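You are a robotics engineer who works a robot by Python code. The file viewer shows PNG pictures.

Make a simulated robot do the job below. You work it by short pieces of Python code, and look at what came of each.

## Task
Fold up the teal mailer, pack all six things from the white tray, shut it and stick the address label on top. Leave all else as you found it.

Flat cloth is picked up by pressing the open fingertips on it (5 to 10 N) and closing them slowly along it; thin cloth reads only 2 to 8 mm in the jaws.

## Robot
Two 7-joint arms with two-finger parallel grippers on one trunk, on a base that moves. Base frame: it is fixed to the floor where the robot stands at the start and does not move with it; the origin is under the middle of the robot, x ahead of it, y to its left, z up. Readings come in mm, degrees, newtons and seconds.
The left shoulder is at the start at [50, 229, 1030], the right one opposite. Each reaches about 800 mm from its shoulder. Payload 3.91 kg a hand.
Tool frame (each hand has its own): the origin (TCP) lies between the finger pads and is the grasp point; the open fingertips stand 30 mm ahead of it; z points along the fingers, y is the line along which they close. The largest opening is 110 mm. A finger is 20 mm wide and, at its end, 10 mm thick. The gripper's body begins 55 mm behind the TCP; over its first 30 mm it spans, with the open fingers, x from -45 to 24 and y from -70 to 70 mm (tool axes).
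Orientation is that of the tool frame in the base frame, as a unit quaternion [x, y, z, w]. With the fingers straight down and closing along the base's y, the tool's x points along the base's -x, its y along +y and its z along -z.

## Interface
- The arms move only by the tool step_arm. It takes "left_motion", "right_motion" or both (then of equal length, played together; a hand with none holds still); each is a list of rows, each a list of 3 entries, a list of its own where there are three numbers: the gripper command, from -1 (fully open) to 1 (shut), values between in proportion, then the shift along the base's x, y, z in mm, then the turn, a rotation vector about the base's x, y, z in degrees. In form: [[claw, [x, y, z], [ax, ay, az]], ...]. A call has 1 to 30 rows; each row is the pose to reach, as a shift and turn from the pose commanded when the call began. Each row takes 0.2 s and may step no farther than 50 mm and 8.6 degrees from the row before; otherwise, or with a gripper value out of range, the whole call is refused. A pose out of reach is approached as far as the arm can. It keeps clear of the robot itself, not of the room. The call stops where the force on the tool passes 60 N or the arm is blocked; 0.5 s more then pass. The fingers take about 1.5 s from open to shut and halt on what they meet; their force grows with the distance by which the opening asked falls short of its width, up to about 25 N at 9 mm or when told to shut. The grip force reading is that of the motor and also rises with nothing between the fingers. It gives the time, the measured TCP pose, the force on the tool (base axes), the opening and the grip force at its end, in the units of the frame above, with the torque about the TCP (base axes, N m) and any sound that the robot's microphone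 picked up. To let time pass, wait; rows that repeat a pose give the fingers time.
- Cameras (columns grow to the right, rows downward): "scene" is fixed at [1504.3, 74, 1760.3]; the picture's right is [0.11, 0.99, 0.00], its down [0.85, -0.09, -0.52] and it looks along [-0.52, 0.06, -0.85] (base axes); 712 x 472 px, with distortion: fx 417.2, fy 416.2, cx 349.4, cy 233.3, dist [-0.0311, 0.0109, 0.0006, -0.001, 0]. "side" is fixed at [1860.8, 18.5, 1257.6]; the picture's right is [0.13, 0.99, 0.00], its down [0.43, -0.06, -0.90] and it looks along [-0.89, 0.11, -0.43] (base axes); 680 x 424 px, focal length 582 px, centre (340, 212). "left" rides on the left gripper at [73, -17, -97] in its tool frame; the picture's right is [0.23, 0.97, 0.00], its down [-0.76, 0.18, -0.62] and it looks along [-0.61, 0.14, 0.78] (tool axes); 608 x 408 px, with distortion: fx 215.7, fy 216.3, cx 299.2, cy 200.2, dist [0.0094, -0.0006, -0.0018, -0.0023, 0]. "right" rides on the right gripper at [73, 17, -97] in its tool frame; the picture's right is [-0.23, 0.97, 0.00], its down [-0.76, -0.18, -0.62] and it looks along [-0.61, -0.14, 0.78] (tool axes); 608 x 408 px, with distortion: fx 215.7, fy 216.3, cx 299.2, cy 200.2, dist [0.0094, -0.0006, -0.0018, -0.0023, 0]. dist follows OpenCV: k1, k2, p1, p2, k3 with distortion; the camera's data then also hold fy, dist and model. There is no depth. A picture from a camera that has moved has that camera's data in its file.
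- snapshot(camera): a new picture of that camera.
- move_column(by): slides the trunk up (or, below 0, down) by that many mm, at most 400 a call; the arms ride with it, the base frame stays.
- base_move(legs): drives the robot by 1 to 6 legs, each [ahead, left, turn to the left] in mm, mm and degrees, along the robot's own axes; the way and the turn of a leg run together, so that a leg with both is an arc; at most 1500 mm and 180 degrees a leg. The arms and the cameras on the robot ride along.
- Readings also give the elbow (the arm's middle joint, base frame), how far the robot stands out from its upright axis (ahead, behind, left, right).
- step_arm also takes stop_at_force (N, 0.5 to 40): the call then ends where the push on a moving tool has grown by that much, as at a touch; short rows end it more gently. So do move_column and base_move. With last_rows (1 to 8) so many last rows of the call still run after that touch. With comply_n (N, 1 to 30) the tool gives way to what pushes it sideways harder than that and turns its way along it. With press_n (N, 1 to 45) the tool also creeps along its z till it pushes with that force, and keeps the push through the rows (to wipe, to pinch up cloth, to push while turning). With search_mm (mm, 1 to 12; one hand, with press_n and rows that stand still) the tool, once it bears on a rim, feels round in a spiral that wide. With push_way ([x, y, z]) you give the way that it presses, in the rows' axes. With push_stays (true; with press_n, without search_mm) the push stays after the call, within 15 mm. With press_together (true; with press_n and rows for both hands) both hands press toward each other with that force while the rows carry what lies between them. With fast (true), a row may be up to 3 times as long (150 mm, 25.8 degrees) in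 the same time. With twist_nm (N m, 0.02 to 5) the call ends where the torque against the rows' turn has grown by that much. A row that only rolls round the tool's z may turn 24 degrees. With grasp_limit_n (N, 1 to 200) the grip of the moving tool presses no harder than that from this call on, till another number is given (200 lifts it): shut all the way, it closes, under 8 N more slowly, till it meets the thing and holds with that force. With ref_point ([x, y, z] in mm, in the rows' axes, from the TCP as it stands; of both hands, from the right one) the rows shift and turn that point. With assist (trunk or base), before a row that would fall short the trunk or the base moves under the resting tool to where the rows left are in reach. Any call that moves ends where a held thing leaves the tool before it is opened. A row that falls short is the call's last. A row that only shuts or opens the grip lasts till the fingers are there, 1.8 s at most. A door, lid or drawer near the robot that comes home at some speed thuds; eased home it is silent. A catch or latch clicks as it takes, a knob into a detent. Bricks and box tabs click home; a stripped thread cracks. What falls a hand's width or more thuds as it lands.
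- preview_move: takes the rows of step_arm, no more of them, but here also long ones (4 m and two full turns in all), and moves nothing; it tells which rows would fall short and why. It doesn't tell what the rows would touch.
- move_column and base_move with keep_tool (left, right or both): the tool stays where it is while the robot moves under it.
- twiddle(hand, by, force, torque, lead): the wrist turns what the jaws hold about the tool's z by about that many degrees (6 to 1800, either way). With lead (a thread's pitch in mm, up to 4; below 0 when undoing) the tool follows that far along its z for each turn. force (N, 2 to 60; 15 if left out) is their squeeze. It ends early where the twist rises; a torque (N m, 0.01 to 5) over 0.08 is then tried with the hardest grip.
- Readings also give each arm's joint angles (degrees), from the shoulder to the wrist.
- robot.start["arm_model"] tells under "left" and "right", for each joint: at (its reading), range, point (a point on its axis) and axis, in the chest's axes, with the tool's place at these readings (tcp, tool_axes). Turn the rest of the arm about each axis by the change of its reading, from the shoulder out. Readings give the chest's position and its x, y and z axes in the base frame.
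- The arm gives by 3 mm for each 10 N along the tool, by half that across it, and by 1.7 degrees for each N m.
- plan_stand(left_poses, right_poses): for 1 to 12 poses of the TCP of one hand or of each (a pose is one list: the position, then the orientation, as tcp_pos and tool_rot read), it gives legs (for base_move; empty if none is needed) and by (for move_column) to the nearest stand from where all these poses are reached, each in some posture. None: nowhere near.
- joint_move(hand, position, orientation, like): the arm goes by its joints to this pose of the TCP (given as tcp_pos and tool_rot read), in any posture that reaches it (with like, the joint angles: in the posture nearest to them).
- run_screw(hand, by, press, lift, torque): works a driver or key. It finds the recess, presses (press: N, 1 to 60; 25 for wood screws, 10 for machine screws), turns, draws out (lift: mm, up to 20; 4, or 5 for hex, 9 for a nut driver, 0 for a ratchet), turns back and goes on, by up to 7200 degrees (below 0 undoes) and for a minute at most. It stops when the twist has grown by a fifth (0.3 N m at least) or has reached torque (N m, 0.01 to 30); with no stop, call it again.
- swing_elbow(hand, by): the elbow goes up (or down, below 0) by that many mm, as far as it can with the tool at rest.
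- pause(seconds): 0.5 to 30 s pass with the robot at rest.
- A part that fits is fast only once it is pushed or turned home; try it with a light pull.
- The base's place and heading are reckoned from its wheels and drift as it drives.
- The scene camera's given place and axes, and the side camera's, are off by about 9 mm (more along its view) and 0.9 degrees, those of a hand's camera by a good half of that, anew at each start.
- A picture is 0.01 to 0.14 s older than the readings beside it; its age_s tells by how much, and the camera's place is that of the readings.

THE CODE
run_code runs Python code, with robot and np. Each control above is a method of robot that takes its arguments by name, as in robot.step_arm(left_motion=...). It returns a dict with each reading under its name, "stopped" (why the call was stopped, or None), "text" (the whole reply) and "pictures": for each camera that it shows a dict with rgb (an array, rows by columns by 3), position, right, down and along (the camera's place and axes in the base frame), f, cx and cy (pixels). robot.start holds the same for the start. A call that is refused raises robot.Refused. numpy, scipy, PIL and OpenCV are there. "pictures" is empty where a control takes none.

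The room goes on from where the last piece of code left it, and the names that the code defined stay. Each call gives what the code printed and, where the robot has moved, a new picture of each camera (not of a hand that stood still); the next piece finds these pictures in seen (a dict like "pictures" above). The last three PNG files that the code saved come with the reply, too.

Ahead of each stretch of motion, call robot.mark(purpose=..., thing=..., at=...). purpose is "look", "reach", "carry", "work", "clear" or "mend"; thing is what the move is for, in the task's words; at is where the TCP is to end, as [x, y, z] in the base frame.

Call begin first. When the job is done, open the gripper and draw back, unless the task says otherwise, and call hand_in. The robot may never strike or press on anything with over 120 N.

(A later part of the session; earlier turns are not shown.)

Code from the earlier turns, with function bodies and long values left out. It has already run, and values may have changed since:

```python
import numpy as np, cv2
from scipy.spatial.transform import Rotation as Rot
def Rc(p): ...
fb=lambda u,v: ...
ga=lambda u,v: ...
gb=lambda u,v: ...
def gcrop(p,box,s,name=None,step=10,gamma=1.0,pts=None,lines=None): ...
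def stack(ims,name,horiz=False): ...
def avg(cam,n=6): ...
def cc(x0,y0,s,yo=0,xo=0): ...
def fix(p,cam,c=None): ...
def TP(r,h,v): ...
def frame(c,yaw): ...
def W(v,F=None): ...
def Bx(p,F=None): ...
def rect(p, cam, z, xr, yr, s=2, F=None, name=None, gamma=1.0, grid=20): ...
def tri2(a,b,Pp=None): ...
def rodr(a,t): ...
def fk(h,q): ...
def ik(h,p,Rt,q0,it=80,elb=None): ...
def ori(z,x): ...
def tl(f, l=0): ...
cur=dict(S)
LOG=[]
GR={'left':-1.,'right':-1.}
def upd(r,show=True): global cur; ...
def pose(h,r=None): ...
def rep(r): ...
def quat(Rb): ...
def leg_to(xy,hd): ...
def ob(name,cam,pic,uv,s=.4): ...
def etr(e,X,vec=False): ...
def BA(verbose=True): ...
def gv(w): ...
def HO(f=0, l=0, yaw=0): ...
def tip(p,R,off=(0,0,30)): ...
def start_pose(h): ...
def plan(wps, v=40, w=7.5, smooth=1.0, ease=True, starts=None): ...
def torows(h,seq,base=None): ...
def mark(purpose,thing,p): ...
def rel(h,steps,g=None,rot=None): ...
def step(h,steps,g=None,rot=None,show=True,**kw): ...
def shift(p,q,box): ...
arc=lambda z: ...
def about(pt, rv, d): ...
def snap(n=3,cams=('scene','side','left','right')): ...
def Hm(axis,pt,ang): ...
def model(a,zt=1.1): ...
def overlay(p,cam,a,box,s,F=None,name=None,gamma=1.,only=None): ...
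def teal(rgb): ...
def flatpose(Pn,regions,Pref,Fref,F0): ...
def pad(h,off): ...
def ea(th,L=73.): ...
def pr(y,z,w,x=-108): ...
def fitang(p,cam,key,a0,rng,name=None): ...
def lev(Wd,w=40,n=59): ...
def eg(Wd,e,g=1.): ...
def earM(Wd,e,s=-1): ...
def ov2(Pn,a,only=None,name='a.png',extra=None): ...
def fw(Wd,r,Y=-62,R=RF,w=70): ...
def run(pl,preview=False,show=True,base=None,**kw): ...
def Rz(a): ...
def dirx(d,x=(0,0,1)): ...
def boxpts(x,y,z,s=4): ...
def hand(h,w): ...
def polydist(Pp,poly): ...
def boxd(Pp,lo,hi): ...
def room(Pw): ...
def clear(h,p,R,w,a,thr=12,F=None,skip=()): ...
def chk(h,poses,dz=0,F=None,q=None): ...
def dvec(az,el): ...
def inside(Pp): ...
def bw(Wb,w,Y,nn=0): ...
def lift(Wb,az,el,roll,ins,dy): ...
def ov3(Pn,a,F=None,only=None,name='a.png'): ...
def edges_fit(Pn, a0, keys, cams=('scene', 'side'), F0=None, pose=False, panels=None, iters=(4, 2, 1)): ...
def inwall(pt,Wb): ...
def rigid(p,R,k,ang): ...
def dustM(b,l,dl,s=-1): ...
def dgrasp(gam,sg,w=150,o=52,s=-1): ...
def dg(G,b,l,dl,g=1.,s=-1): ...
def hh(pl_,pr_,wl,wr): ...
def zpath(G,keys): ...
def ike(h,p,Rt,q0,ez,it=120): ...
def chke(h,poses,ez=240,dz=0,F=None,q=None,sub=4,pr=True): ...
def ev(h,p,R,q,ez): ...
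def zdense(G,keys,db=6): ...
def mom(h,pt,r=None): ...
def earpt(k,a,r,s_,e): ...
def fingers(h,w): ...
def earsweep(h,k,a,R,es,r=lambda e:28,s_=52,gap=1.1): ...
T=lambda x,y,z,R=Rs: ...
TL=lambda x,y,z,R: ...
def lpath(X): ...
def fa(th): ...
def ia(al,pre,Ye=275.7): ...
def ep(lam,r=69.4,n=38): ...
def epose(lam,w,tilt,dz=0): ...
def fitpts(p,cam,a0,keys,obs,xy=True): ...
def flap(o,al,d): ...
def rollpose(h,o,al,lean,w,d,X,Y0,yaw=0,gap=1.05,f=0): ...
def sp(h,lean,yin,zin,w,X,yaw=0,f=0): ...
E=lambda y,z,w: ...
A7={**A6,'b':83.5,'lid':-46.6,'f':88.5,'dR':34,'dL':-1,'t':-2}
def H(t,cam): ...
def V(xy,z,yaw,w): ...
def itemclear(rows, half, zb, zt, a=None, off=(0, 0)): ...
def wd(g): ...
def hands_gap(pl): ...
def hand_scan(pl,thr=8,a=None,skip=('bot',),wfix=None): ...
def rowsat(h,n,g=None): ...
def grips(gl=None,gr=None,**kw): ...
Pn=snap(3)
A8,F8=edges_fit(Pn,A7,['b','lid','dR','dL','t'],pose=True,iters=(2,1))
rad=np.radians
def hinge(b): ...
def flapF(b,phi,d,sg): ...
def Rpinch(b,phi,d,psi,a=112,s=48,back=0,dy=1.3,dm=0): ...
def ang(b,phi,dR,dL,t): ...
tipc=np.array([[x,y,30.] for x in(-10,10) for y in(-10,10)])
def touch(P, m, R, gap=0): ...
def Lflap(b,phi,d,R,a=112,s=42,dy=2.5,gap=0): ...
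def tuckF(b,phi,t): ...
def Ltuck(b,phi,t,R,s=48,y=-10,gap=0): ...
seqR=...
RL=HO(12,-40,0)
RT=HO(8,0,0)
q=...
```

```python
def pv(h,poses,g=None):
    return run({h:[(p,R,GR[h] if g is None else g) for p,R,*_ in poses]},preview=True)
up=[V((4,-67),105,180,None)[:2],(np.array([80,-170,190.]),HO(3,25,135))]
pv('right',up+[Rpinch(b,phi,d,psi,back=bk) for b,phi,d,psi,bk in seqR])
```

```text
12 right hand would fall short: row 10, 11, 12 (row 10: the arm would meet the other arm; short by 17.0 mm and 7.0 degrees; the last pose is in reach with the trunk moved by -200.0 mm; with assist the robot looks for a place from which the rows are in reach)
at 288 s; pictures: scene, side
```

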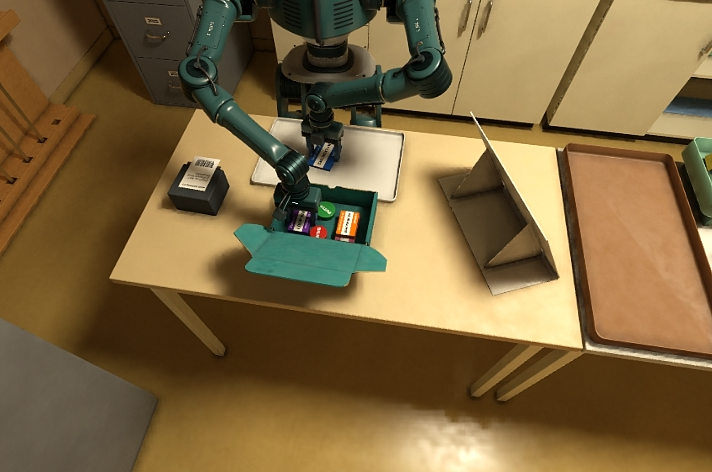

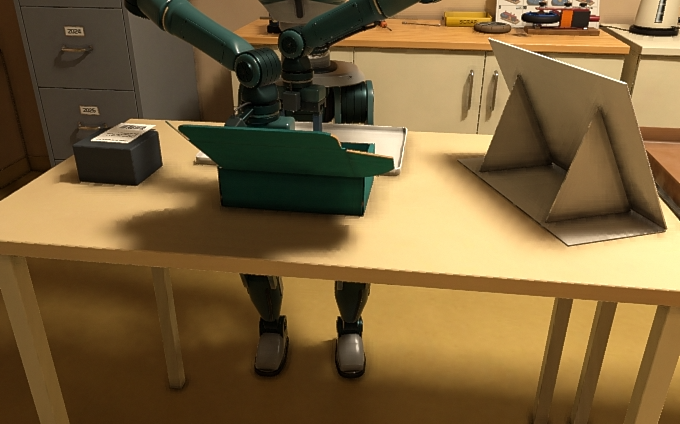

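```python
for dz in (0,-100,-180):
  for ez in (390+dz,300+dz,220+dz*.6):
    print('dz',dz,'ez',ez)
    q=chke('right',[Rpinch(b,phi,d,psi,back=bk) for b,phi,d,psi,bk in seqR[:6]],ez=ez,dz=dz,pr=False)
    chke('right',[Rpinch(b,phi,d,psi,back=bk) for b,phi,d,psi,bk in seqR[6:]],ez=ez,dz=dz,q=q)
RL=HO(12,-40,45)
Ls=[V((-240,-60),100,-9.5,None)[:2],V((6,55),40,0,None)[:2]]+[V((6,55),40,0,None)[:2]]*4+[Lflap(89,100,0,RL),Lflap(89,100,0,RL),Lflap(90,102,93,RL),Lflap(90,120,93,RL),Lflap(90,135,93,RL),Ltuck(90,138,65,RT)]
Rs=up+[Rpinch(b,phi,d,psi,back=bk) for b,phi,d,psi,bk in seqR]
r=run({'left':[(p,R,1) for p,R in Ls],'right':[(p,R,1) for p,R in Rs]},preview=True)
```

```text
dz 0 ez 390
[-4, -107, 185] q [90, 24, -107, 112, -146, 87, 109]  err 0.0 reach 374 elbO [-268, -350, 390] {}
[-33, -107, 154] q [91, 14, -126, 115, -163, 98, 131] !! err 0.0 reach 361 elbO [-256, -300, 390] {}
[-52, -107, 116] q [92, -10, -151, 106, -158, 109, 161] !! err 0.0 reach 398 elbO [-262, -176, 390] {}
[-102, -105, 119] q [92, -17, -152, 112, -150, 116, 168] !! err 0.0 reach 375 elbO [-272, -142, 390] {}
dz 0 ez 300
[-4, -107, 185] q [70, 26, -86, 112, -158, 96, 92]  err 0.0 reach 374 elbO [-288, -360, 300] {}
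[-33, -107, 154] q [72, 23, -106, 115, -180, 101, 110] !! err 0.0 reach 361 elbO [-282, -345, 300] {}
[-52, -107, 116] q [74, 11, -128, 106, -191, 112, 130] !! err 0.0 reach 398 elbO [-269, -287, 300] {}
[-102, -105, 119] q [74, 6, -132, 112, -187, 122, 134] !! err 0.0 reach 375 elbO [-267, -260, 300] {}
dz 0 ez 220.0
[-4, -107, 185] q [52, 21, -66, 112, -172, 100, 75] !! err 0.0 reach 374 elbO [-322, -341, 220] {}
[-33, -107, 154] q [52, 25, -86, 115, -194, 99, 92] !! err 0.0 reach 361 elbO [-328, -355, 220] {}
[-52, -107, 116] q [55, 21, -106, 106, -213, 104, 109] !! err 0.0 reach 398 elbO [-321, -337, 220] {}
[-102, -105, 119] q [56, 18, -113, 112, -213, 114, 110] !! err 0.0 reach 375 elbO [-316, -322, 220] {}
dz -100 ez 290
[-4, -107, 185] q [89, 26, -86, 114, -140, 99, 94]  err 0.0 reach 364 elbO [-272, -361, 290] {}
[-33, -107, 154] q [90, 23, -104, 123, -161, 104, 111] !! err 0.0 reach 326 elbO [-266, -345, 290] {}
[-52, -107, 116] q [91, 12, -126, 120, -177, 115, 130] !! err 0.0 reach 340 elbO [-254, -289, 290] {}
[-102, -105, 119] q [91, 6, -127, 126, -172, 126, 134] !! err 0.0 reach 313 elbO [-252, -258, 290] {}
dz -100 ez 200
[-4, -107, 185] q [69, 22, -66, 114, -155, 109, 78]  err 0.0 reach 364 elbO [-281, -341, 200] {}
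[-33, -107, 154] q [70, 25, -86, 123, -176, 108, 92] !! err 0.0 reach 326 elbO [-285, -353, 200] {}
[-52, -107, 116] q [72, 21, -108, 120, -198, 113, 107] !! err 0.0 reach 340 elbO [-280, -337, 200] {}
[-102, -105, 119] q [73, 16, -112, 126, -197, 124, 108] !! err 0.0 reach 313 elbO [-273, -312, 200] {}
dz -100 ez 160.0
[-4, -107, 185] q [61, 18, -57, 114, -164, 112, 69] !! err 0.0 reach 364 elbO [-292, -321, 160] {'lblock': 91}
[-33, -107, 154] q [61, 23, -78, 123, -183, 108, 83] !! err 0.0 reach 326 elbO [-300, -348, 160] {'lblock': 93}
[-52, -107, 116] q [63, 23, -99, 120, -206, 109, 98] !! err 0.0 reach 340 elbO [-300, -347, 160] {'lblock': 93}
[-102, -105, 119] q [64, 19, -105, 126, -207, 120, 98] !! err 0.0 reach 313 elbO [-293, -327, 160] {'lblock': 91}
dz -180 ez 210
[-4, -107, 185] q [88, 23, -70, 112, -138, 109, 82]  err 0.0 reach 375 elbO [-267, -346, 210] {}
[-33, -107, 154] q [89, 24, -87, 125, -157, 110, 97]  err 0.0 reach 318 elbO [-269, -352, 210] {}
[-52, -107, 116] q [90, 20, -109, 127, -179, 116, 111] !! err 0.0 reach 308 elbO [-262, -329, 210] {}
[-102, -105, 119] q [90, 14, -109, 133, -177, 127, 113] !! err 0.0 reach 280 elbO [-256, -300, 210] {}
dz -180 ez 120
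[-4, -107, 185] q [69, 13, -50, 112, -159, 120, 63] !! err 0.0 reach 375 elbO [-270, -296, 120] {'lblock': 47}
[-33, -107, 154] q [70, 21, -69, 125, -173, 115, 78] !! err 0.0 reach 318 elbO [-279, -335, 120] {'lblock': 49}
[-52, -107, 116] q [71, 23, -92, 127, -196, 114, 91] !! err 0.0 reach 308 elbO [-282, -346, 120] {'lblock': 49, 'tray': 99}
[-102, -105, 119] q [72, 18, -95, 133, -198, 125, 90] !! err 0.0 reach 280 elbO [-275, -321, 120] {'lblock': 48, 'tray': 99}
dz -180 ez 112.0
[-4, -107, 185] q [68, 11, -48, 112, -162, 121, 61] !! err 0.0 reach 375 elbO [-272, -290, 112] {'lblock': 41}
[-33, -107, 154] q [68, 20, -68, 125, -175, 115, 76] !! err 0.0 reach 318 elbO [-281, -332, 112] {'lblock': 43}
[-52, -107, 116] q [69, 23, -90, 127, -198, 113, 89] !! err 0.0 reach 308 elbO [-285, -346, 112] {'lblock': 44, 'tray': 95}
[-102, -105, 119] q [70, 18, -94, 133, -200, 124, 88] !! err 0.0 reach 280 elbO [-278, -321, 112] {'lblock': 42, 'tray': 95}
12 right hand would fall short: row 12 (row 12: joint 3, 5, 6 at its end (1 is at the shoulder); short by 24.0 mm and 0.0 degrees; the last pose is in reach with the trunk moved by -200.0 mm; with assist the robot looks for a place from which the rows are in reach)
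at 288 s; pictures: scene, side
```

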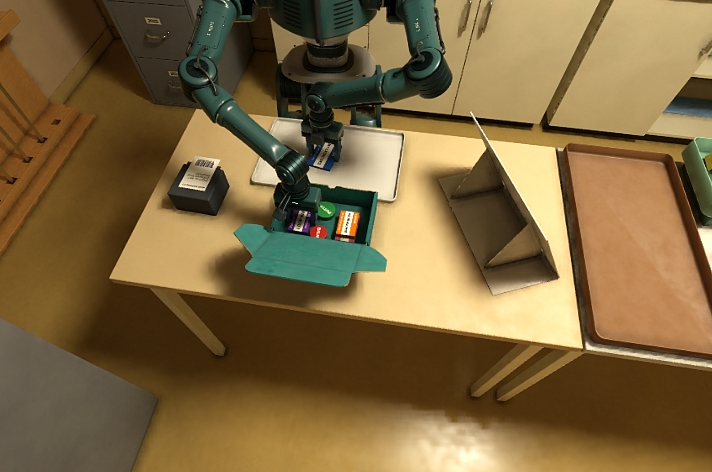

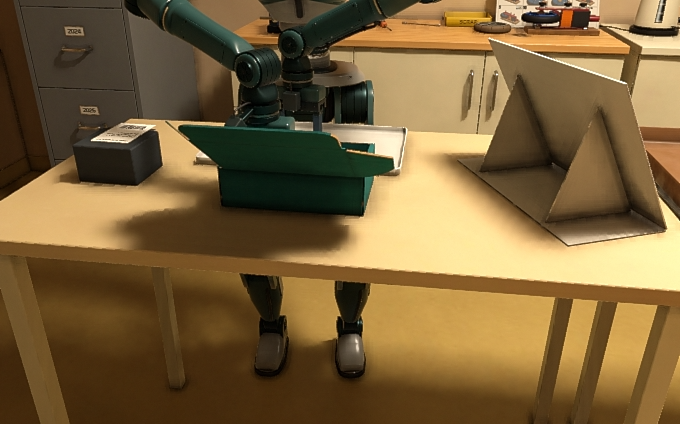

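```python
seqR=[(83.5,36.4,35,18,45),(83.5,36.4,35,18,0),(83.5,50,40,40,0),(83.5,65,48,62,0),(86,84,58,84,0),(89,100,62,84,0),(90,102,93,84,0),(90,120,93,84,0),(90,140,93,84,0),(90,140,93,84,45)]
for b,phi,d,psi,bk in seqR:
    p,R=Rpinch(b,phi,d,psi,back=bk);print((b,phi,d,psi),R[:,2].round(2),clear('right',p,R,3,ang(b,phi,d,0,0),thr=20,skip=('dR',)))
chke('right',[Rpinch(b,phi,d,psi,back=bk) for b,phi,d,psi,bk in seqR],ez=370)
for yaw in (45,80):
    RL=HO(12,-40,yaw);print(yaw)
    Lp=[Lflap(b,phi,d,RL) for b,phi,d in [(89,100,-15),(89,100,0),(89,100,45),(90,102,93),(90,120,93),(90,135,93)]]
    for (p,R),(b,phi,d) in zip(Lp,[(89,100,-15),(89,100,0),(89,100,45),(90,102,93),(90,120,93),(90,135,93)]): print(clear('left',p,R,0,ang(b,phi,93,max(d,0),0),thr=15))
    chke('left',Lp,ez=390)
RT=HO(8,0,30)
Ls=[V((-240,-60),100,-9.5,None)[:2]]+[V((6,55),40,0,None)[:2]]*6+[Lflap(89,100,0,RL),Lflap(90,102,93,RL),Lflap(90,120,93,RL),Lflap(90,135,93,RL),Ltuck(90,140,0,RT,y=40)]
Rs=up+[Rpinch(b,phi,d,psi,back=bk) for b,phi,d,psi,bk in seqR]
r=run({'left':[(p,R,1) for p,R in Ls],'right':[(p,R,1) for p,R in Rs]},preview=True)
```

```text
(83.5, 36.4, 35, 18) [ 0.1  0.8 -0.6] []
(83.5, 36.4, 35, 18) [ 0.1  0.8 -0.6] []
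(83.5, 50, 40, 40) [-0.   0.6 -0.8] []
(83.5, 65, 48, 62) [-0.1  0.3 -0.9] []
(86, 84, 58, 84) [-0.   0.1 -1. ] [('cam', 't', 10.2)]
(89, 100, 62, 84) [ 0.3  0.1 -1. ] [('cam', 't', 10.5)]
(90, 102, 93, 84) [ 0.3 -0.  -0.9] [('cam', 't', 11.6)]
(90, 120, 93, 84) [ 0.6 -0.  -0.8] [('cam', 't', 11.6)]
(90, 140, 93, 84) [ 0.8 -0.  -0.6] [('fp', 'oR', 20.0), ('fp', 'sR', 18.6), ('fp', 'iR', 19.7), ('cam', 't', 11.6)]
(90, 140, 93, 84) [ 0.8 -0.  -0.6] []
[156, -196, 201] q [85, 30, -98, 42, -33, 64, -25]  err 0.0 reach 584 elbO [-282, -383, 370] {}
[159, -161, 173] q [86, 23, -111, 37, -19, 60, -30]  err 0.0 reach 591 elbO [-269, -349, 370] {}
[135, -155, 193] q [85, 23, -89, 42, -58, 73, -16]  err 0.0 reach 584 elbO [-267, -345, 370] {}
[102, -147, 206] q [84, 22, -79, 54, -83, 85, 1]  err 0.0 reach 562 elbO [-266, -340, 370] {}
[55, -136, 206] q [84, 22, -80, 69, -95, 93, 23]  err 0.0 reach 525 elbO [-266, -339, 370] {}
[14, -133, 193] q [84, 30, -86, 95, -109, 84, 45]  err 0.0 reach 440 elbO [-282, -382, 370] {}
[3, -107, 189] q [85, 25, -88, 96, -112, 87, 82]  err 0.0 reach 440 elbO [-271, -356, 370] {}
[-28, -107, 161] q [86, 26, -101, 111, -134, 85, 102]  err 0.0 reach 377 elbO [-273, -362, 370] {}
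[-51, -107, 119] q [87, 17, -122, 116, -159, 91, 127]  err 0.0 reach 358 elbO [-260, -319, 370] {}
[-88, -107, 144] q [87, 17, -118, 124, -157, 100, 128]  err 0.0 reach 324 elbO [-260, -317, 370] {}
45
[('fp', 'dL', 7.3)]
[('fp', 'dL', 0.0), ('fm', 'dL', 7.0)]
[('fp', 'dL', 1.8), ('fm', 'dL', 3.5)]
[('fp', 'dL', 7.9), ('fm', 'dL', 2.5)]
[('fp', 'dL', 8.0), ('fm', 'dL', 2.5)]
[('fp', 'dL', 8.0), ('fm', 'dL', 2.5)]
[81, 174, 213] q [89, 31, -98, 47, -44, 71, -137]  err 0.0 reach 576 elbO [-308, 359, 390] {}
[70, 175, 211] q [89, 34, -98, 52, -45, 69, -136]  err 0.0 reach 566 elbO [-316, 373, 390] {}
[39, 165, 205] q [89, 41, -98, 66, -48, 64, -130]  err 0.0 reach 534 elbO [-337, 402, 390] {}
[10, 142, 190] q [89, 45, -101, 77, -50, 57, -125]  err 0.0 reach 501 elbO [-352, 418, 390] {}
[-18, 142, 165] q [90, 49, -106, 85, -50, 51, -126]  err 0.0 reach 478 elbO [-367, 433, 390] {}
[-35, 142, 139] q [90, 50, -111, 87, -48, 46, -129]  err 0.0 reach 469 elbO [-371, 437, 390] {'stand': 87}
80
[('fp', 'dL', 6.8)]
[('fp', 'dL', 0.0), ('fm', 'dL', 9.5)]
[('fp', 'dL', 1.8), ('fm', 'dL', 8.2)]
[('fp', 'dL', 3.8), ('fm', 'dL', 2.5)]
[('fp', 'dL', 3.8), ('fm', 'dL', 2.5)]
[('fp', 'dL', 3.7), ('fm', 'dL', 2.5)]
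[76, 168, 216] q [89, 33, -97, 50, -46, 70, -100]  err 0.0 reach 569 elbO [-312, 366, 390] {}
[68, 179, 208] q [89, 35, -99, 52, -45, 69, -101]  err 0.0 reach 565 elbO [-318, 376, 390] {}
[38, 170, 200] q [89, 41, -99, 65, -47, 64, -97]  err 0.0 reach 535 elbO [-338, 403, 390] {}
[4, 140, 191] q [89, 46, -100, 79, -51, 57, -89]  err 0.0 reach 495 elbO [-355, 422, 390] {}
[-24, 140, 166] q [90, 50, -105, 86, -51, 51, -90]  err 0.0 reach 473 elbO [-370, 436, 390] {}
[-40, 140, 140] q [90, 51, -111, 89, -49, 46, -93]  err 0.0 reach 463 elbO [-374, 440, 390] {'stand': 87}
12 every row is in reach
at 288 s; pictures: scene, side
```

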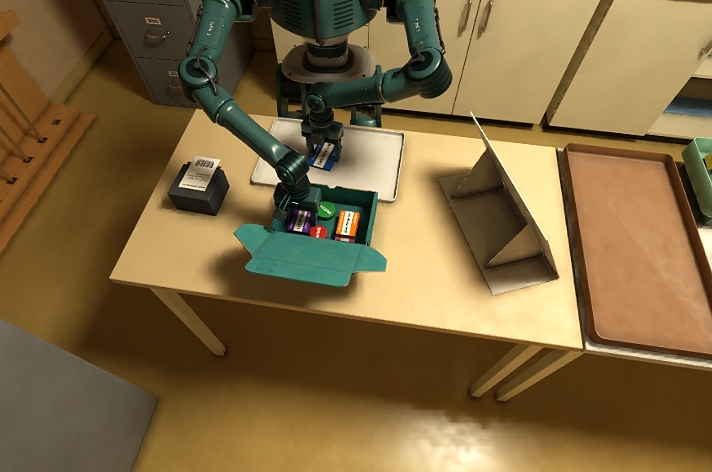

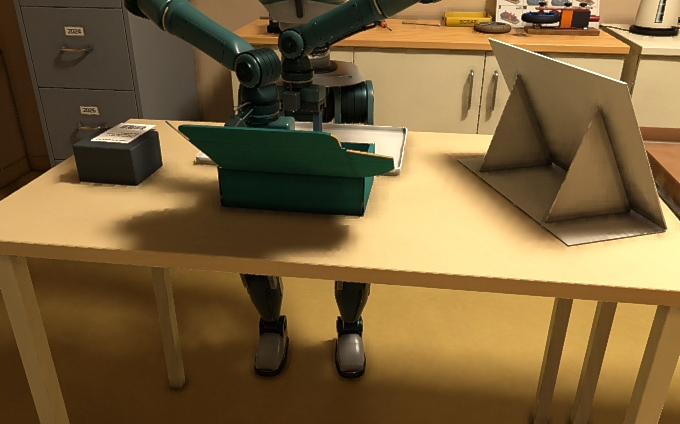

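```python
pr,Rr=start_pose('right');print(pr)
pre=Rpinch(83.5,36.4,35,18,s=46,back=42)
def slerp(R0,R1,a): return Rot.from_rotvec(a*Rot.from_matrix(R1@R0.T).as_rotvec()).as_matrix()@R0
R0=HO(0,0,180)
Rw=[(np.array([pr[0],pr[1]+1.5,70]),R0,gv(59)),(np.array([pr[0]+2,pr[1]+1,130]),R0,gv(59)),(np.array([45,-130,175.]),slerp(R0,pre[1],.35),gv(44)),(np.array([110,-195,203.]),slerp(R0,pre[1],.8),gv(26)),(pre[0]+[-8,-4,3],slerp(R0,pre[1],.97),gv(24)),(pre[0],pre[1],gv(24))]
Lw=[V((-239,-58),28,-9.5,None),V((-232,-50),68,-8,None),V((-150,0),104,-5,None),V((-20,48),108,-1,None),V((6,55),90,0,None),V((6,55),45,0,None)]
pl=plan({'right':Rw,'left':Lw},v=[25,40,44,44,36,26])
print(hands_gap(pl));hand_scan({'left':pl['left'][3:],'right':pl['right'][2:]},thr=8,a=A8);print(itemclear(pl['left'],(52,37),33,24,a=A8))
r=run(pl,preview=True)
```

```text
[  3.5 -66.6  34.2]
[150, 149, 146, 140, 132, 136, 138, 145, 165, 177, 185, 188, 189, 190]
(23.5, 'iL', [6.0, 55.0, 78.0])
14 every row is in reach
at 288 s; pictures: scene, side
```

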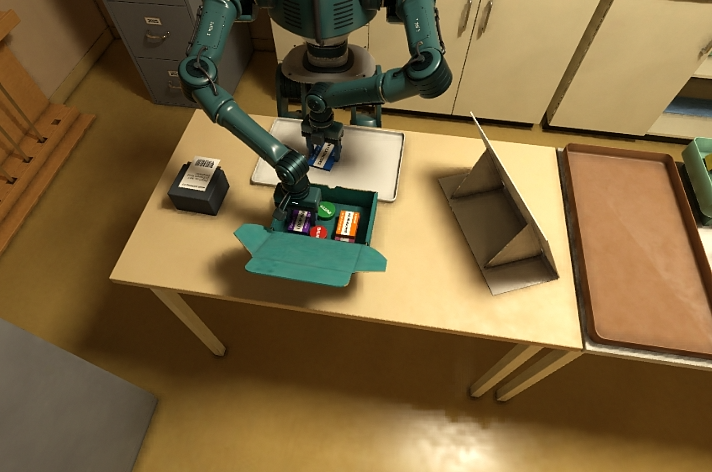

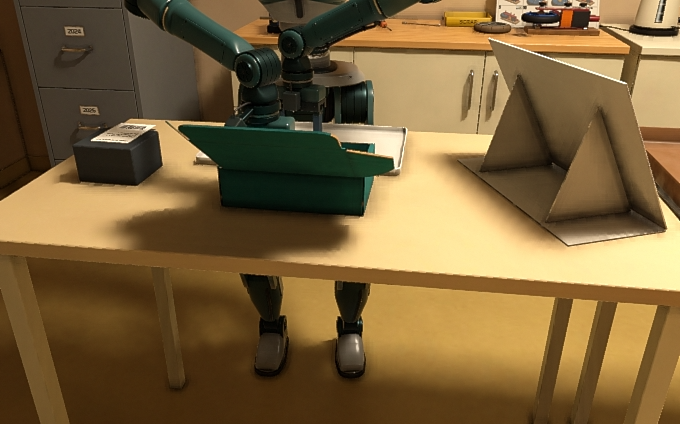

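```python
hand_scan({'right':pl['right'][4:]},thr=14,a=A8)
mark('carry','blue booklet into the mailer; right hand to the right dust flap',V((6,55),36.5,0,None)[0])
r=run(pl)
r=step('left',[(0,0,-4),(0,0,-8),(0,0,-11),(0,0,-14)],stop_at_force=2)
Pn=snap(2)
overlay(Pn['right'],'right',A8,(100,0,500,300),3,name='a.png',gamma=.7,only=('dR','lid','t'))
```

```text
right 7 [ 151. -194.  200.] [('fp', 'dR', 11.9)]
right 8 [ 155. -193.  199.] [('fp', 'dR', 11.7), ('fm', 'dR', 13.7)]
right 9 [ 157. -192.  198.] [('fp', 'dR', 11.6), ('fm', 'dR', 12.8)]
t 291.5 stopped: None
  left box [ 4.9 54.6 74. ] z [0.0, -0.0, -1.0] x [-1.0, 0.0, -0.0] F [-1.5 -0.6  0.3] w 73.4 gf 16.7 elb [-214.  236.  370.] q [86, 16, -110, 68, -85, 69, -136]
  right box [ 157.5 -189.2  197.8] z [0.07, 0.78, -0.62] x [0.87, 0.26, 0.42] F [-0.3 -0.1  0.4] w 24.7 gf 0.0 elb [-146. -413.  329.] q [76, 28, -71, 40, -58, 71, -19]
  > left joints allow a turn about the tool's z of: [30.0, -310.0]
  > right joints allow a turn about the tool's z of: [200.0, -150.0]
  > chest position: [361.1, 127.4, 1217.5]
  > stops so far: 2
t 292.9 stopped: stopped in row 4 (left hand): the force on the tool changed by as much as was asked; the commanded pose now lies on the row's line, as far along as the tool got
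  left box [ 5.4 54.5 65.1] z [0.0, 0.0, -1.0] x [-1.0, 0.0, -0.0] F [-0.6  0.9  0. ] w 73.4 gf 16.5 elb [-208.  233.  362.] q [85, 15, -110, 67, -86, 68, -136]
  right box [ 157.3 -189.4  197.7] z [0.07, 0.78, -0.62] x [0.87, 0.26, 0.42] F [ 0.4 -0.5 -0.7] w 24.7 gf 0.0 elb [-146. -413.  329.] q [76, 28, -71, 40, -58, 70, -19]
  > left joints allow a turn about the tool's z of: [30.0, -310.0]
  > chest position: [361.0, 127.4, 1217.4]
  > stops so far: 2
  > stopped in row 4 (left hand): the force on the tool changed by as much as was asked; the commanded pose now lies on the row's line, as far along as the tool got
at 293 s; pictures: scene, right, left, side, a.png
```

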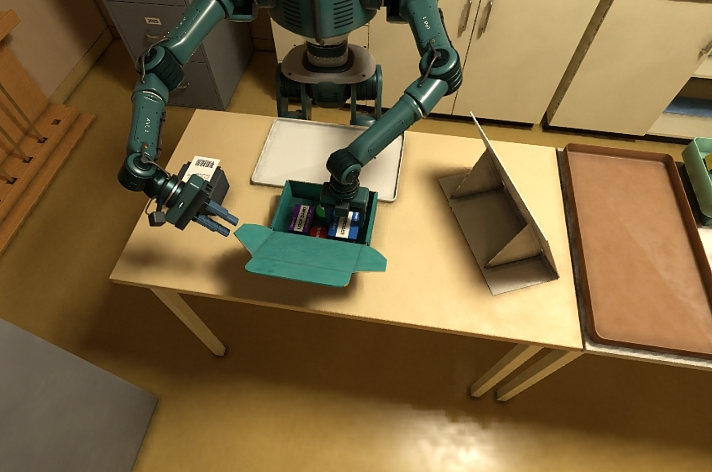

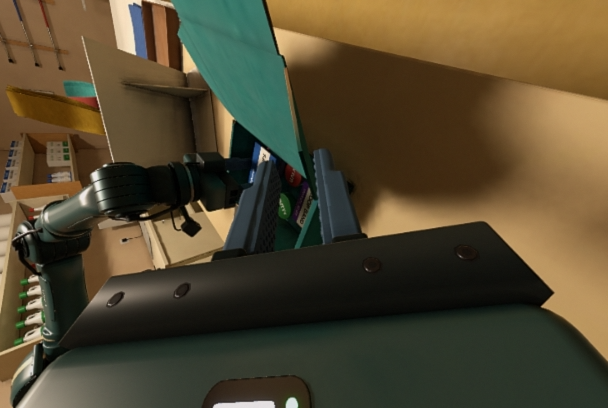

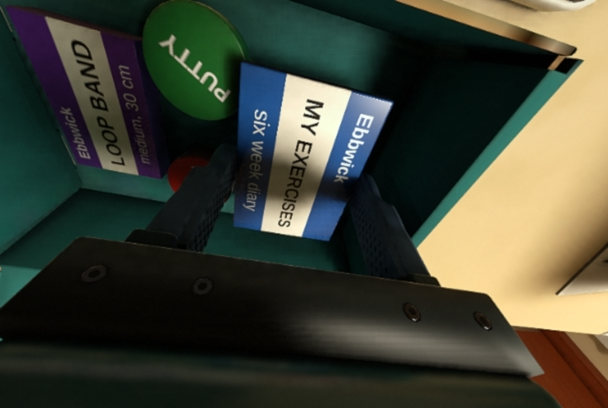

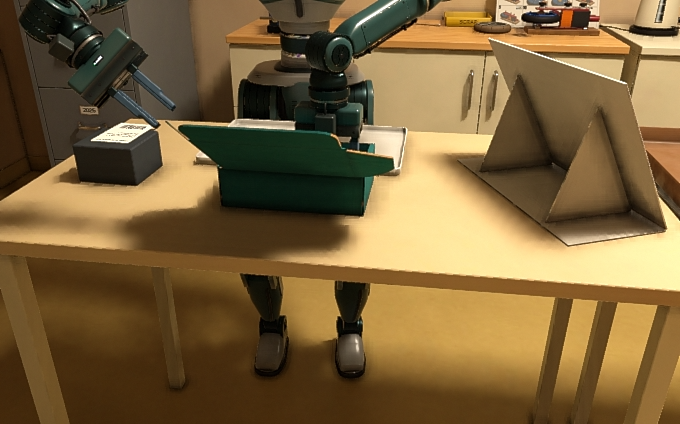

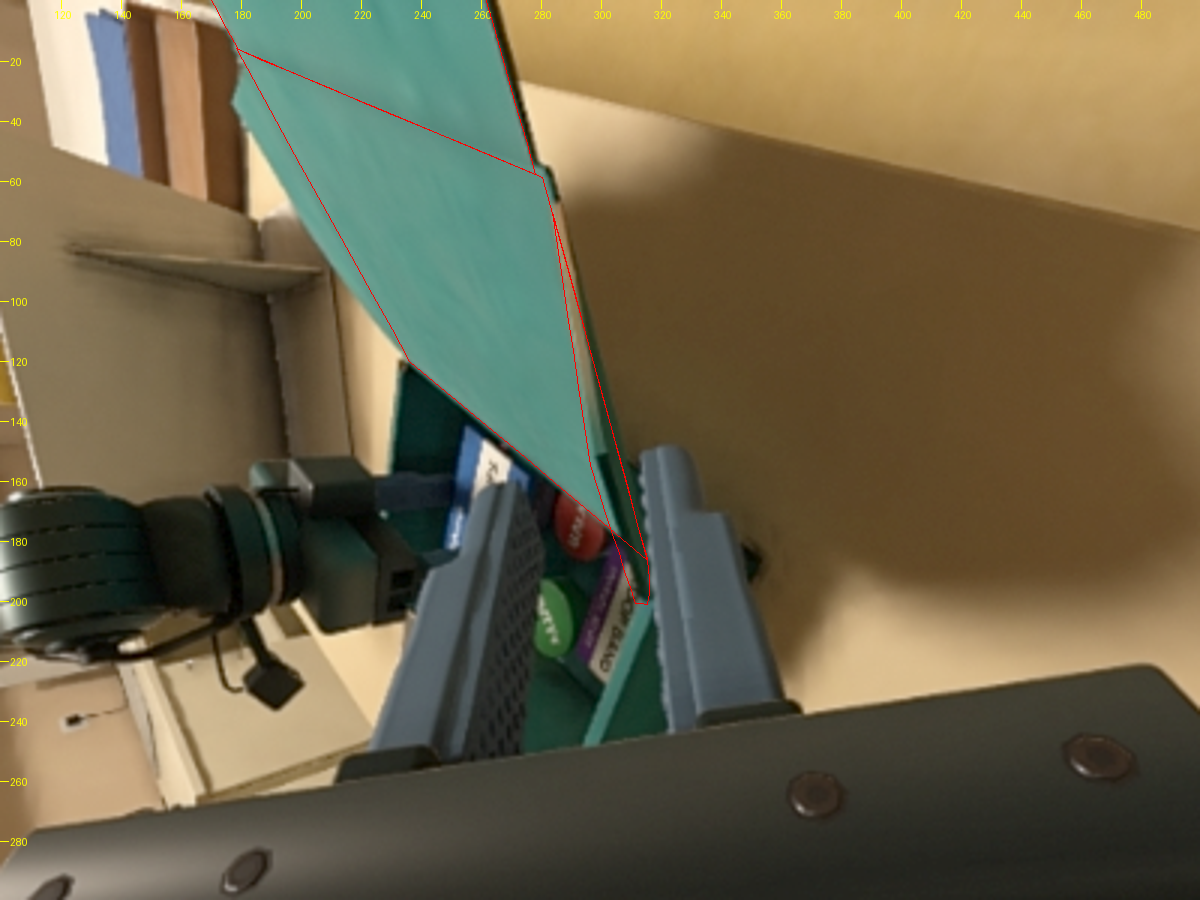

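```python
A8['dR']=33
g0=Rpinch(83.5,36.4,33,18,s=46,dy=.8)
pL,RLc=start_pose('left')
pl=plan({'right':[(g0[0],g0[1],gv(20))],'left':[(pL+[0,0,-3.2],RLc,None)]},v=22)
mark('reach','right dust flap of the mailer',g0[0])
r=run(pl)
grips(None,1.0,grasp_limit_n=4)
rep(LOG[-1])
```

```text
t 294.0 stopped: None
  left box [ 5.3 54.4 64.6] z [0.01, 0.0, -1.0] x [-1.0, 0.0, -0.01] F [0.4 1.1 5.8] w 73.4 gf 16.5 elb [-208.  233.  362.] q [85, 15, -110, 67, -86, 68, -136]
  right box [ 161.1 -160.   172.4] z [0.06, 0.79, -0.61] x [0.87, 0.26, 0.43] F [-0.3 -0.6  0.2] w 20.4 gf 0.2 elb [-145. -376.  322.] q [74, 21, -70, 31, -57, 70, -24]
  > left joints allow a turn about the tool's z of: [30.0, -310.0]
  > right joints allow a turn about the tool's z of: [200.0, -150.0]
  > chest position: [360.8, 127.5, 1217.6]
  > stops so far: 2
t 295.4 w 73.4 2.2 gf 16.5 22.2 None
t 295.4 stopped: None
  left box [ 5.3 54.2 64.6] z [0.01, 0.0, -1.0] x [-1.0, 0.0, -0.01] F [-0.2 -0.2  6.4] w 73.4 gf 16.5 elb [-208.  233.  362.] q [85, 15, -110, 67, -86, 68, -136]
  right box [ 160.8 -162.6  171.9] z [0.06, 0.79, -0.61] x [0.87, 0.26, 0.43] F [-0.4 -1.7 -0.6] w 2.2 gf 22.2 elb [-145. -376.  322.] q [74, 21, -70, 31, -58, 70, -24]
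  > left_mean force: [0.43, 0.35, 5.43]
  > right_mean force: [-0.12, -0.3, -0.18]
  > right joints allow a turn about the tool's z of: [200.0, -150.0]
  > chest position: [360.7, 127.3, 1217.5]
  > stops so far: 2
at 295 s; pictures: scene, right, side
```

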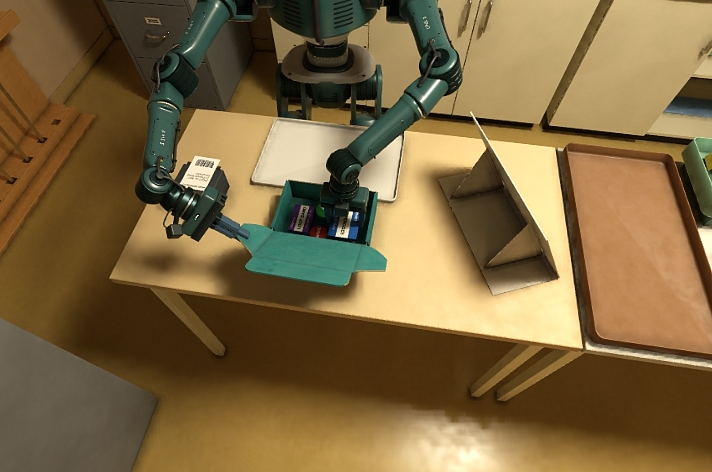

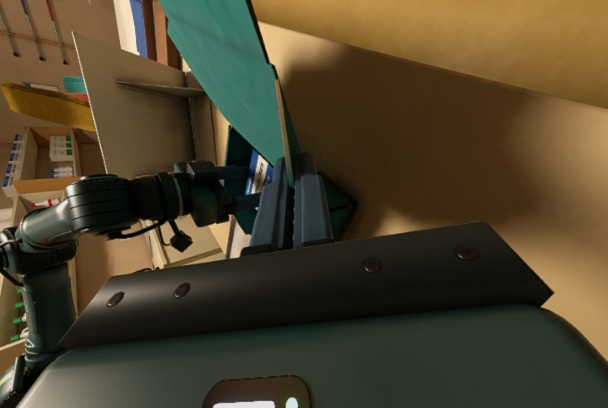

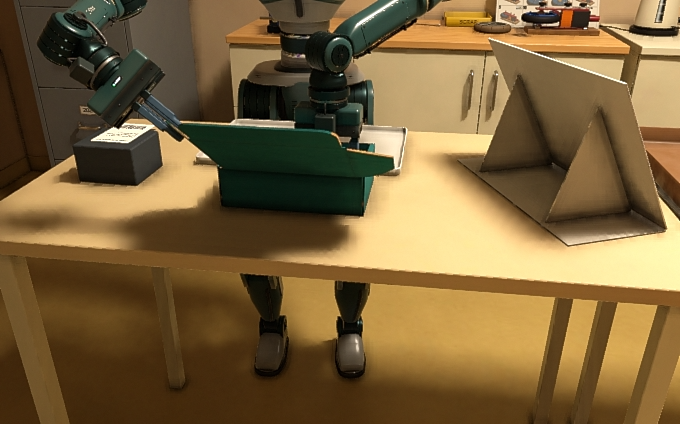

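```python
def Rpath(keys,n,**kw):
    K=np.array(keys,float);t=np.linspace(0,len(K)-1,n+1)[1:];out=[]
    for x in t:
        v=[np.interp(x,np.arange(len(K)),K[:,j]) for j in range(K.shape[1])]
        p,R=Rpinch(*v[:4],**{**dict(s=46,dy=.8),**kw,**({'a':v[4]} if len(v)>4 else {})});out.append((p,R,1.))
    return out
def easepick(rows,n):
    sp=np.ones(n);sp[0]=.5;sp[-1]=.35;sp[-2]=.75;i=np.clip(np.round(np.cumsum(sp)/sp.sum()*len(rows)).astype(int)-1,0,len(rows)-1);return [rows[k] for k in i]
rows=easepick(Rpath([(83.5,36.4,33,18),(83.5,52,40,43)],100),5)
pL,RLc=start_pose('left')
mark('work','lid of the mailer, raised by its right dust flap',rows[-1][0])
r=run({'right':rows},base={'right':g0},grasp_limit_n=4)
print(rows[-1][0],cur['right_wrist_torque'] if 'right_wrist_torque' in cur else [k for k in cur])
Pn=snap(2)
a=ang(83.5,52,40,-1,-1)
stack([overlay(Pn['scene'],'scene',a,(225,170,400,295),5),overlay(Pn['side'],'side',a,(150,80,405,225),3.5)],'a.png')
overlay(Pn['right'],'right',a,(100,0,500,300),2.5,name='b.png',gamma=.7,only=('dR','lid','t'))
```

```text
t 296.8 stopped: None
  left box [ 5.1 54.  64.6] z [0.0, 0.0, -1.0] x [-1.0, 0.0, -0.0] F [ 0.2 -0.2  4.8] w 73.4 gf 15.8 elb [-208.  233.  362.] q [85, 15, -110, 67, -86, 68, -136]
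  right box [ 132.1 -154.2  195.1] z [-0.04, 0.56, -0.83] x [0.8, 0.52, 0.31] F [ 1.7 -1.3  0.9] w 3.1 gf 4.8 elb [-134. -381.  356.] q [82, 22, -80, 42, -68, 77, -15]
  > right joints allow a turn about the tool's z of: [190.0, -160.0]
  > chest position: [360.8, 127.3, 1217.5]
  > stops so far: 2
[ 132.8 -153.8  194. ] [-0.04, -0.1, -0.05]
at 297 s; pictures: scene, right, side, a.png, b.png
```

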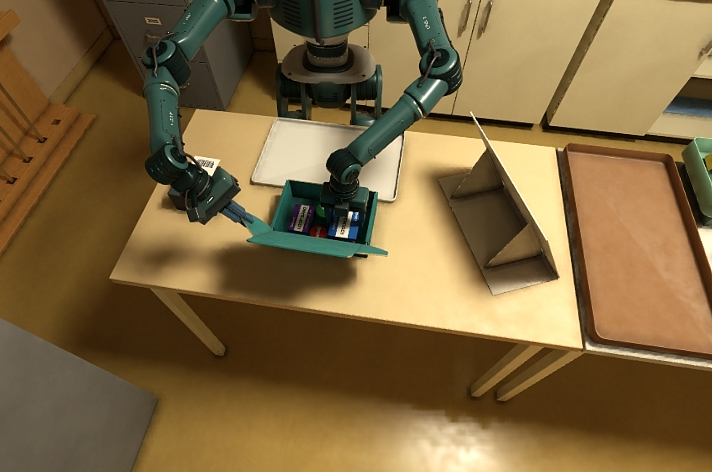

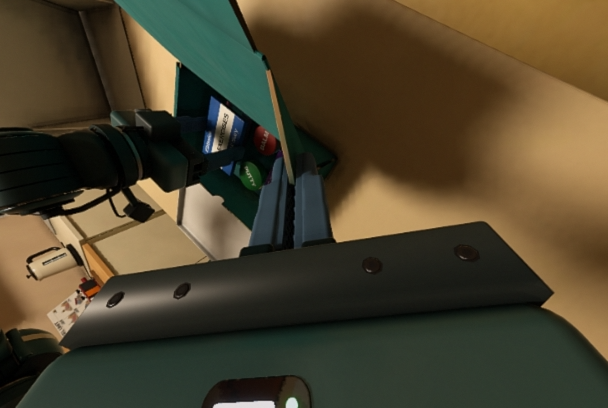

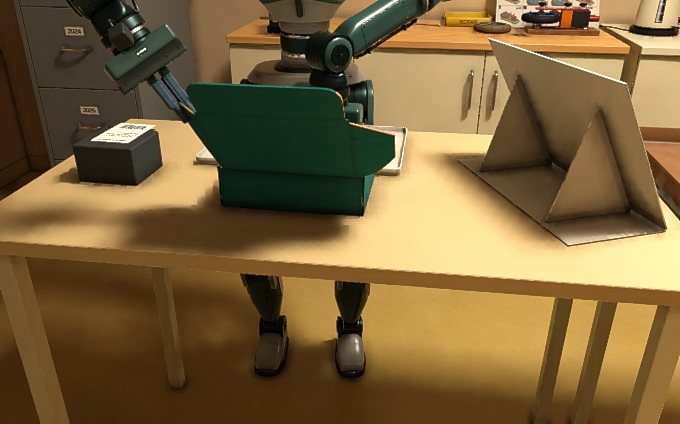

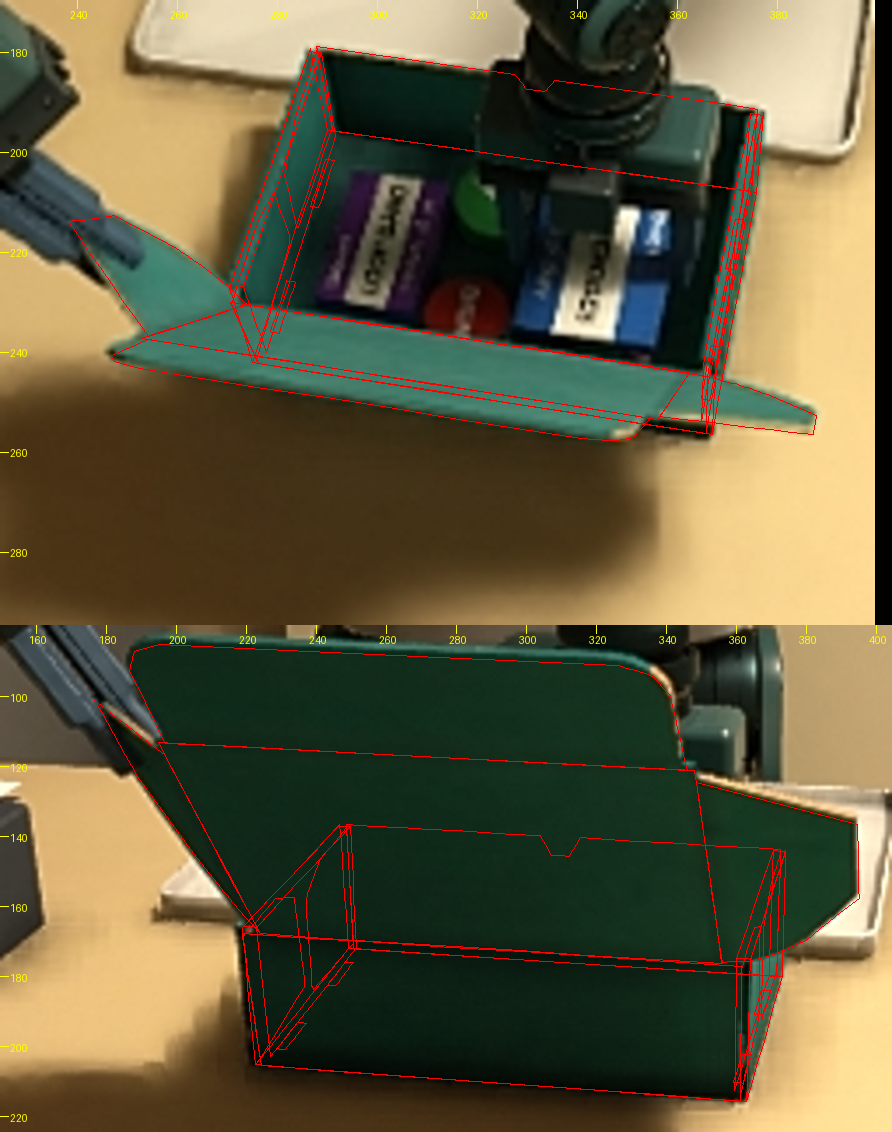

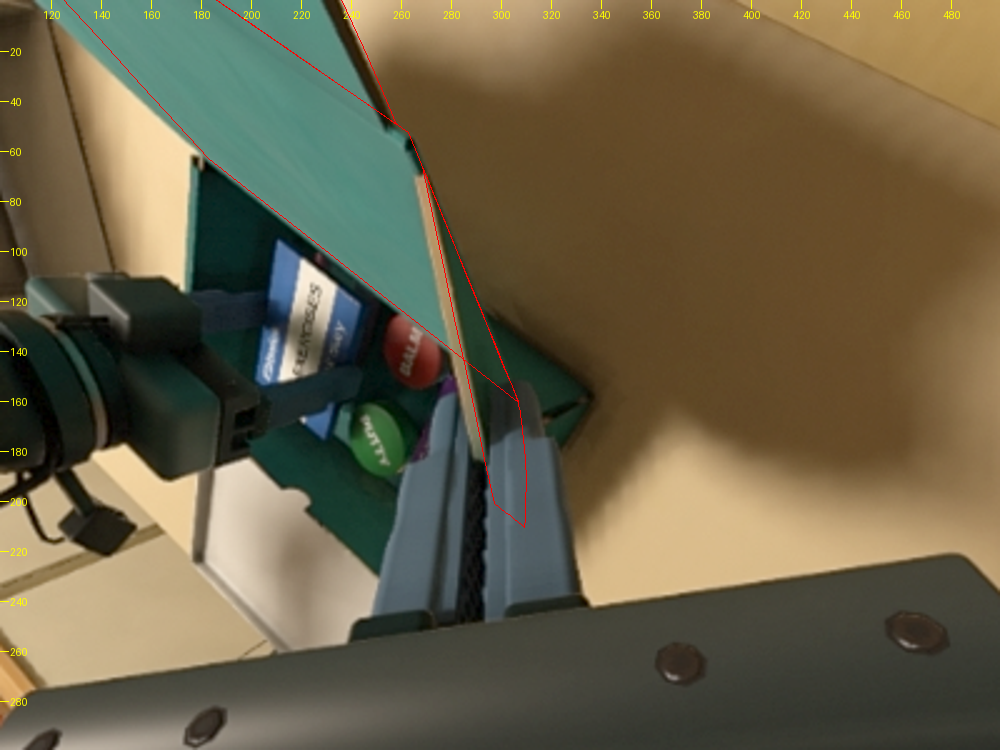

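```python
last=rows[-1]
rows=easepick(Rpath([(83.5,52,40,43),(83.5,68,45,64),(84.5,86,50,84)],100),8)
for k in (3,5,7): print(clear('right',*rows[k][:2],3,ang(84,[0,0,0,68,0,80,0,86][k],48,0,0),thr=14,skip=('dR',)))
pL,RLc=start_pose('left')
Lr=[(pL+[0,0,-2.2],RLc,1.)]*8
mark('work','lid of the mailer, raised by its right dust flap',rows[-1][0])
r=run({'right':rows,'left':Lr},base={'right':last[:2]})
print(rows[-1][0],cur['right_wrist_torque'])
Pn=snap(2)
a,Fq=edges_fit(Pn,ang(84.5,86,50,-1,-1),['b','lid','dR','dL','t'],pose=True,iters=(3,1.5,1))
stack([overlay(Pn['scene'],'scene',a,(225,150,400,275),5,F=Fq),overlay(Pn['side'],'side',a,(150,50,405,225),3.5,F=Fq)],'a.png')
overlay(Pn['right'],'right',a,(100,0,500,300),2.5,name='b.png',gamma=.7,only=('dR','lid','t'),F=Fq)
```

```text
[]
[]
[('cam', 't', 9.5)]
t 298.7 stopped: None
  left box [ 5.7 54.7 64. ] z [0.01, 0.0, -1.0] x [-1.0, 0.0, -0.01] F [-0.9  0.1  9.2] w 73.4 gf 16.1 elb [-208.  233.  362.] q [85, 15, -110, 67, -86, 68, -136]
  right box [  57.9 -142.7  205.9] z [0.01, 0.06, -1.0] x [0.77, 0.63, 0.05] F [ 0.3 -3.5  1.4] w 3.3 gf 4.4 elb [-135. -387.  409.] q [92, 23, -95, 70, -85, 84, 16]
  > left joints allow a turn about the tool's z of: [30.0, -310.0]
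  > right joints allow a turn about the tool's z of: [160.0, -180.0]
  > chest position: [360.4, 126.4, 1217.7]
  > stops so far: 2
[  57.6 -140.8  204.4] [0.17, -0.06, -0.11]
{'b': 84.6, 'lid': 1.6, 'dR': 53.1, 'dL': -0.4, 't': -2.0} [ 2.8 -0.  -0. ]
at 299 s; pictures: scene, right, side, a.png, b.png
```

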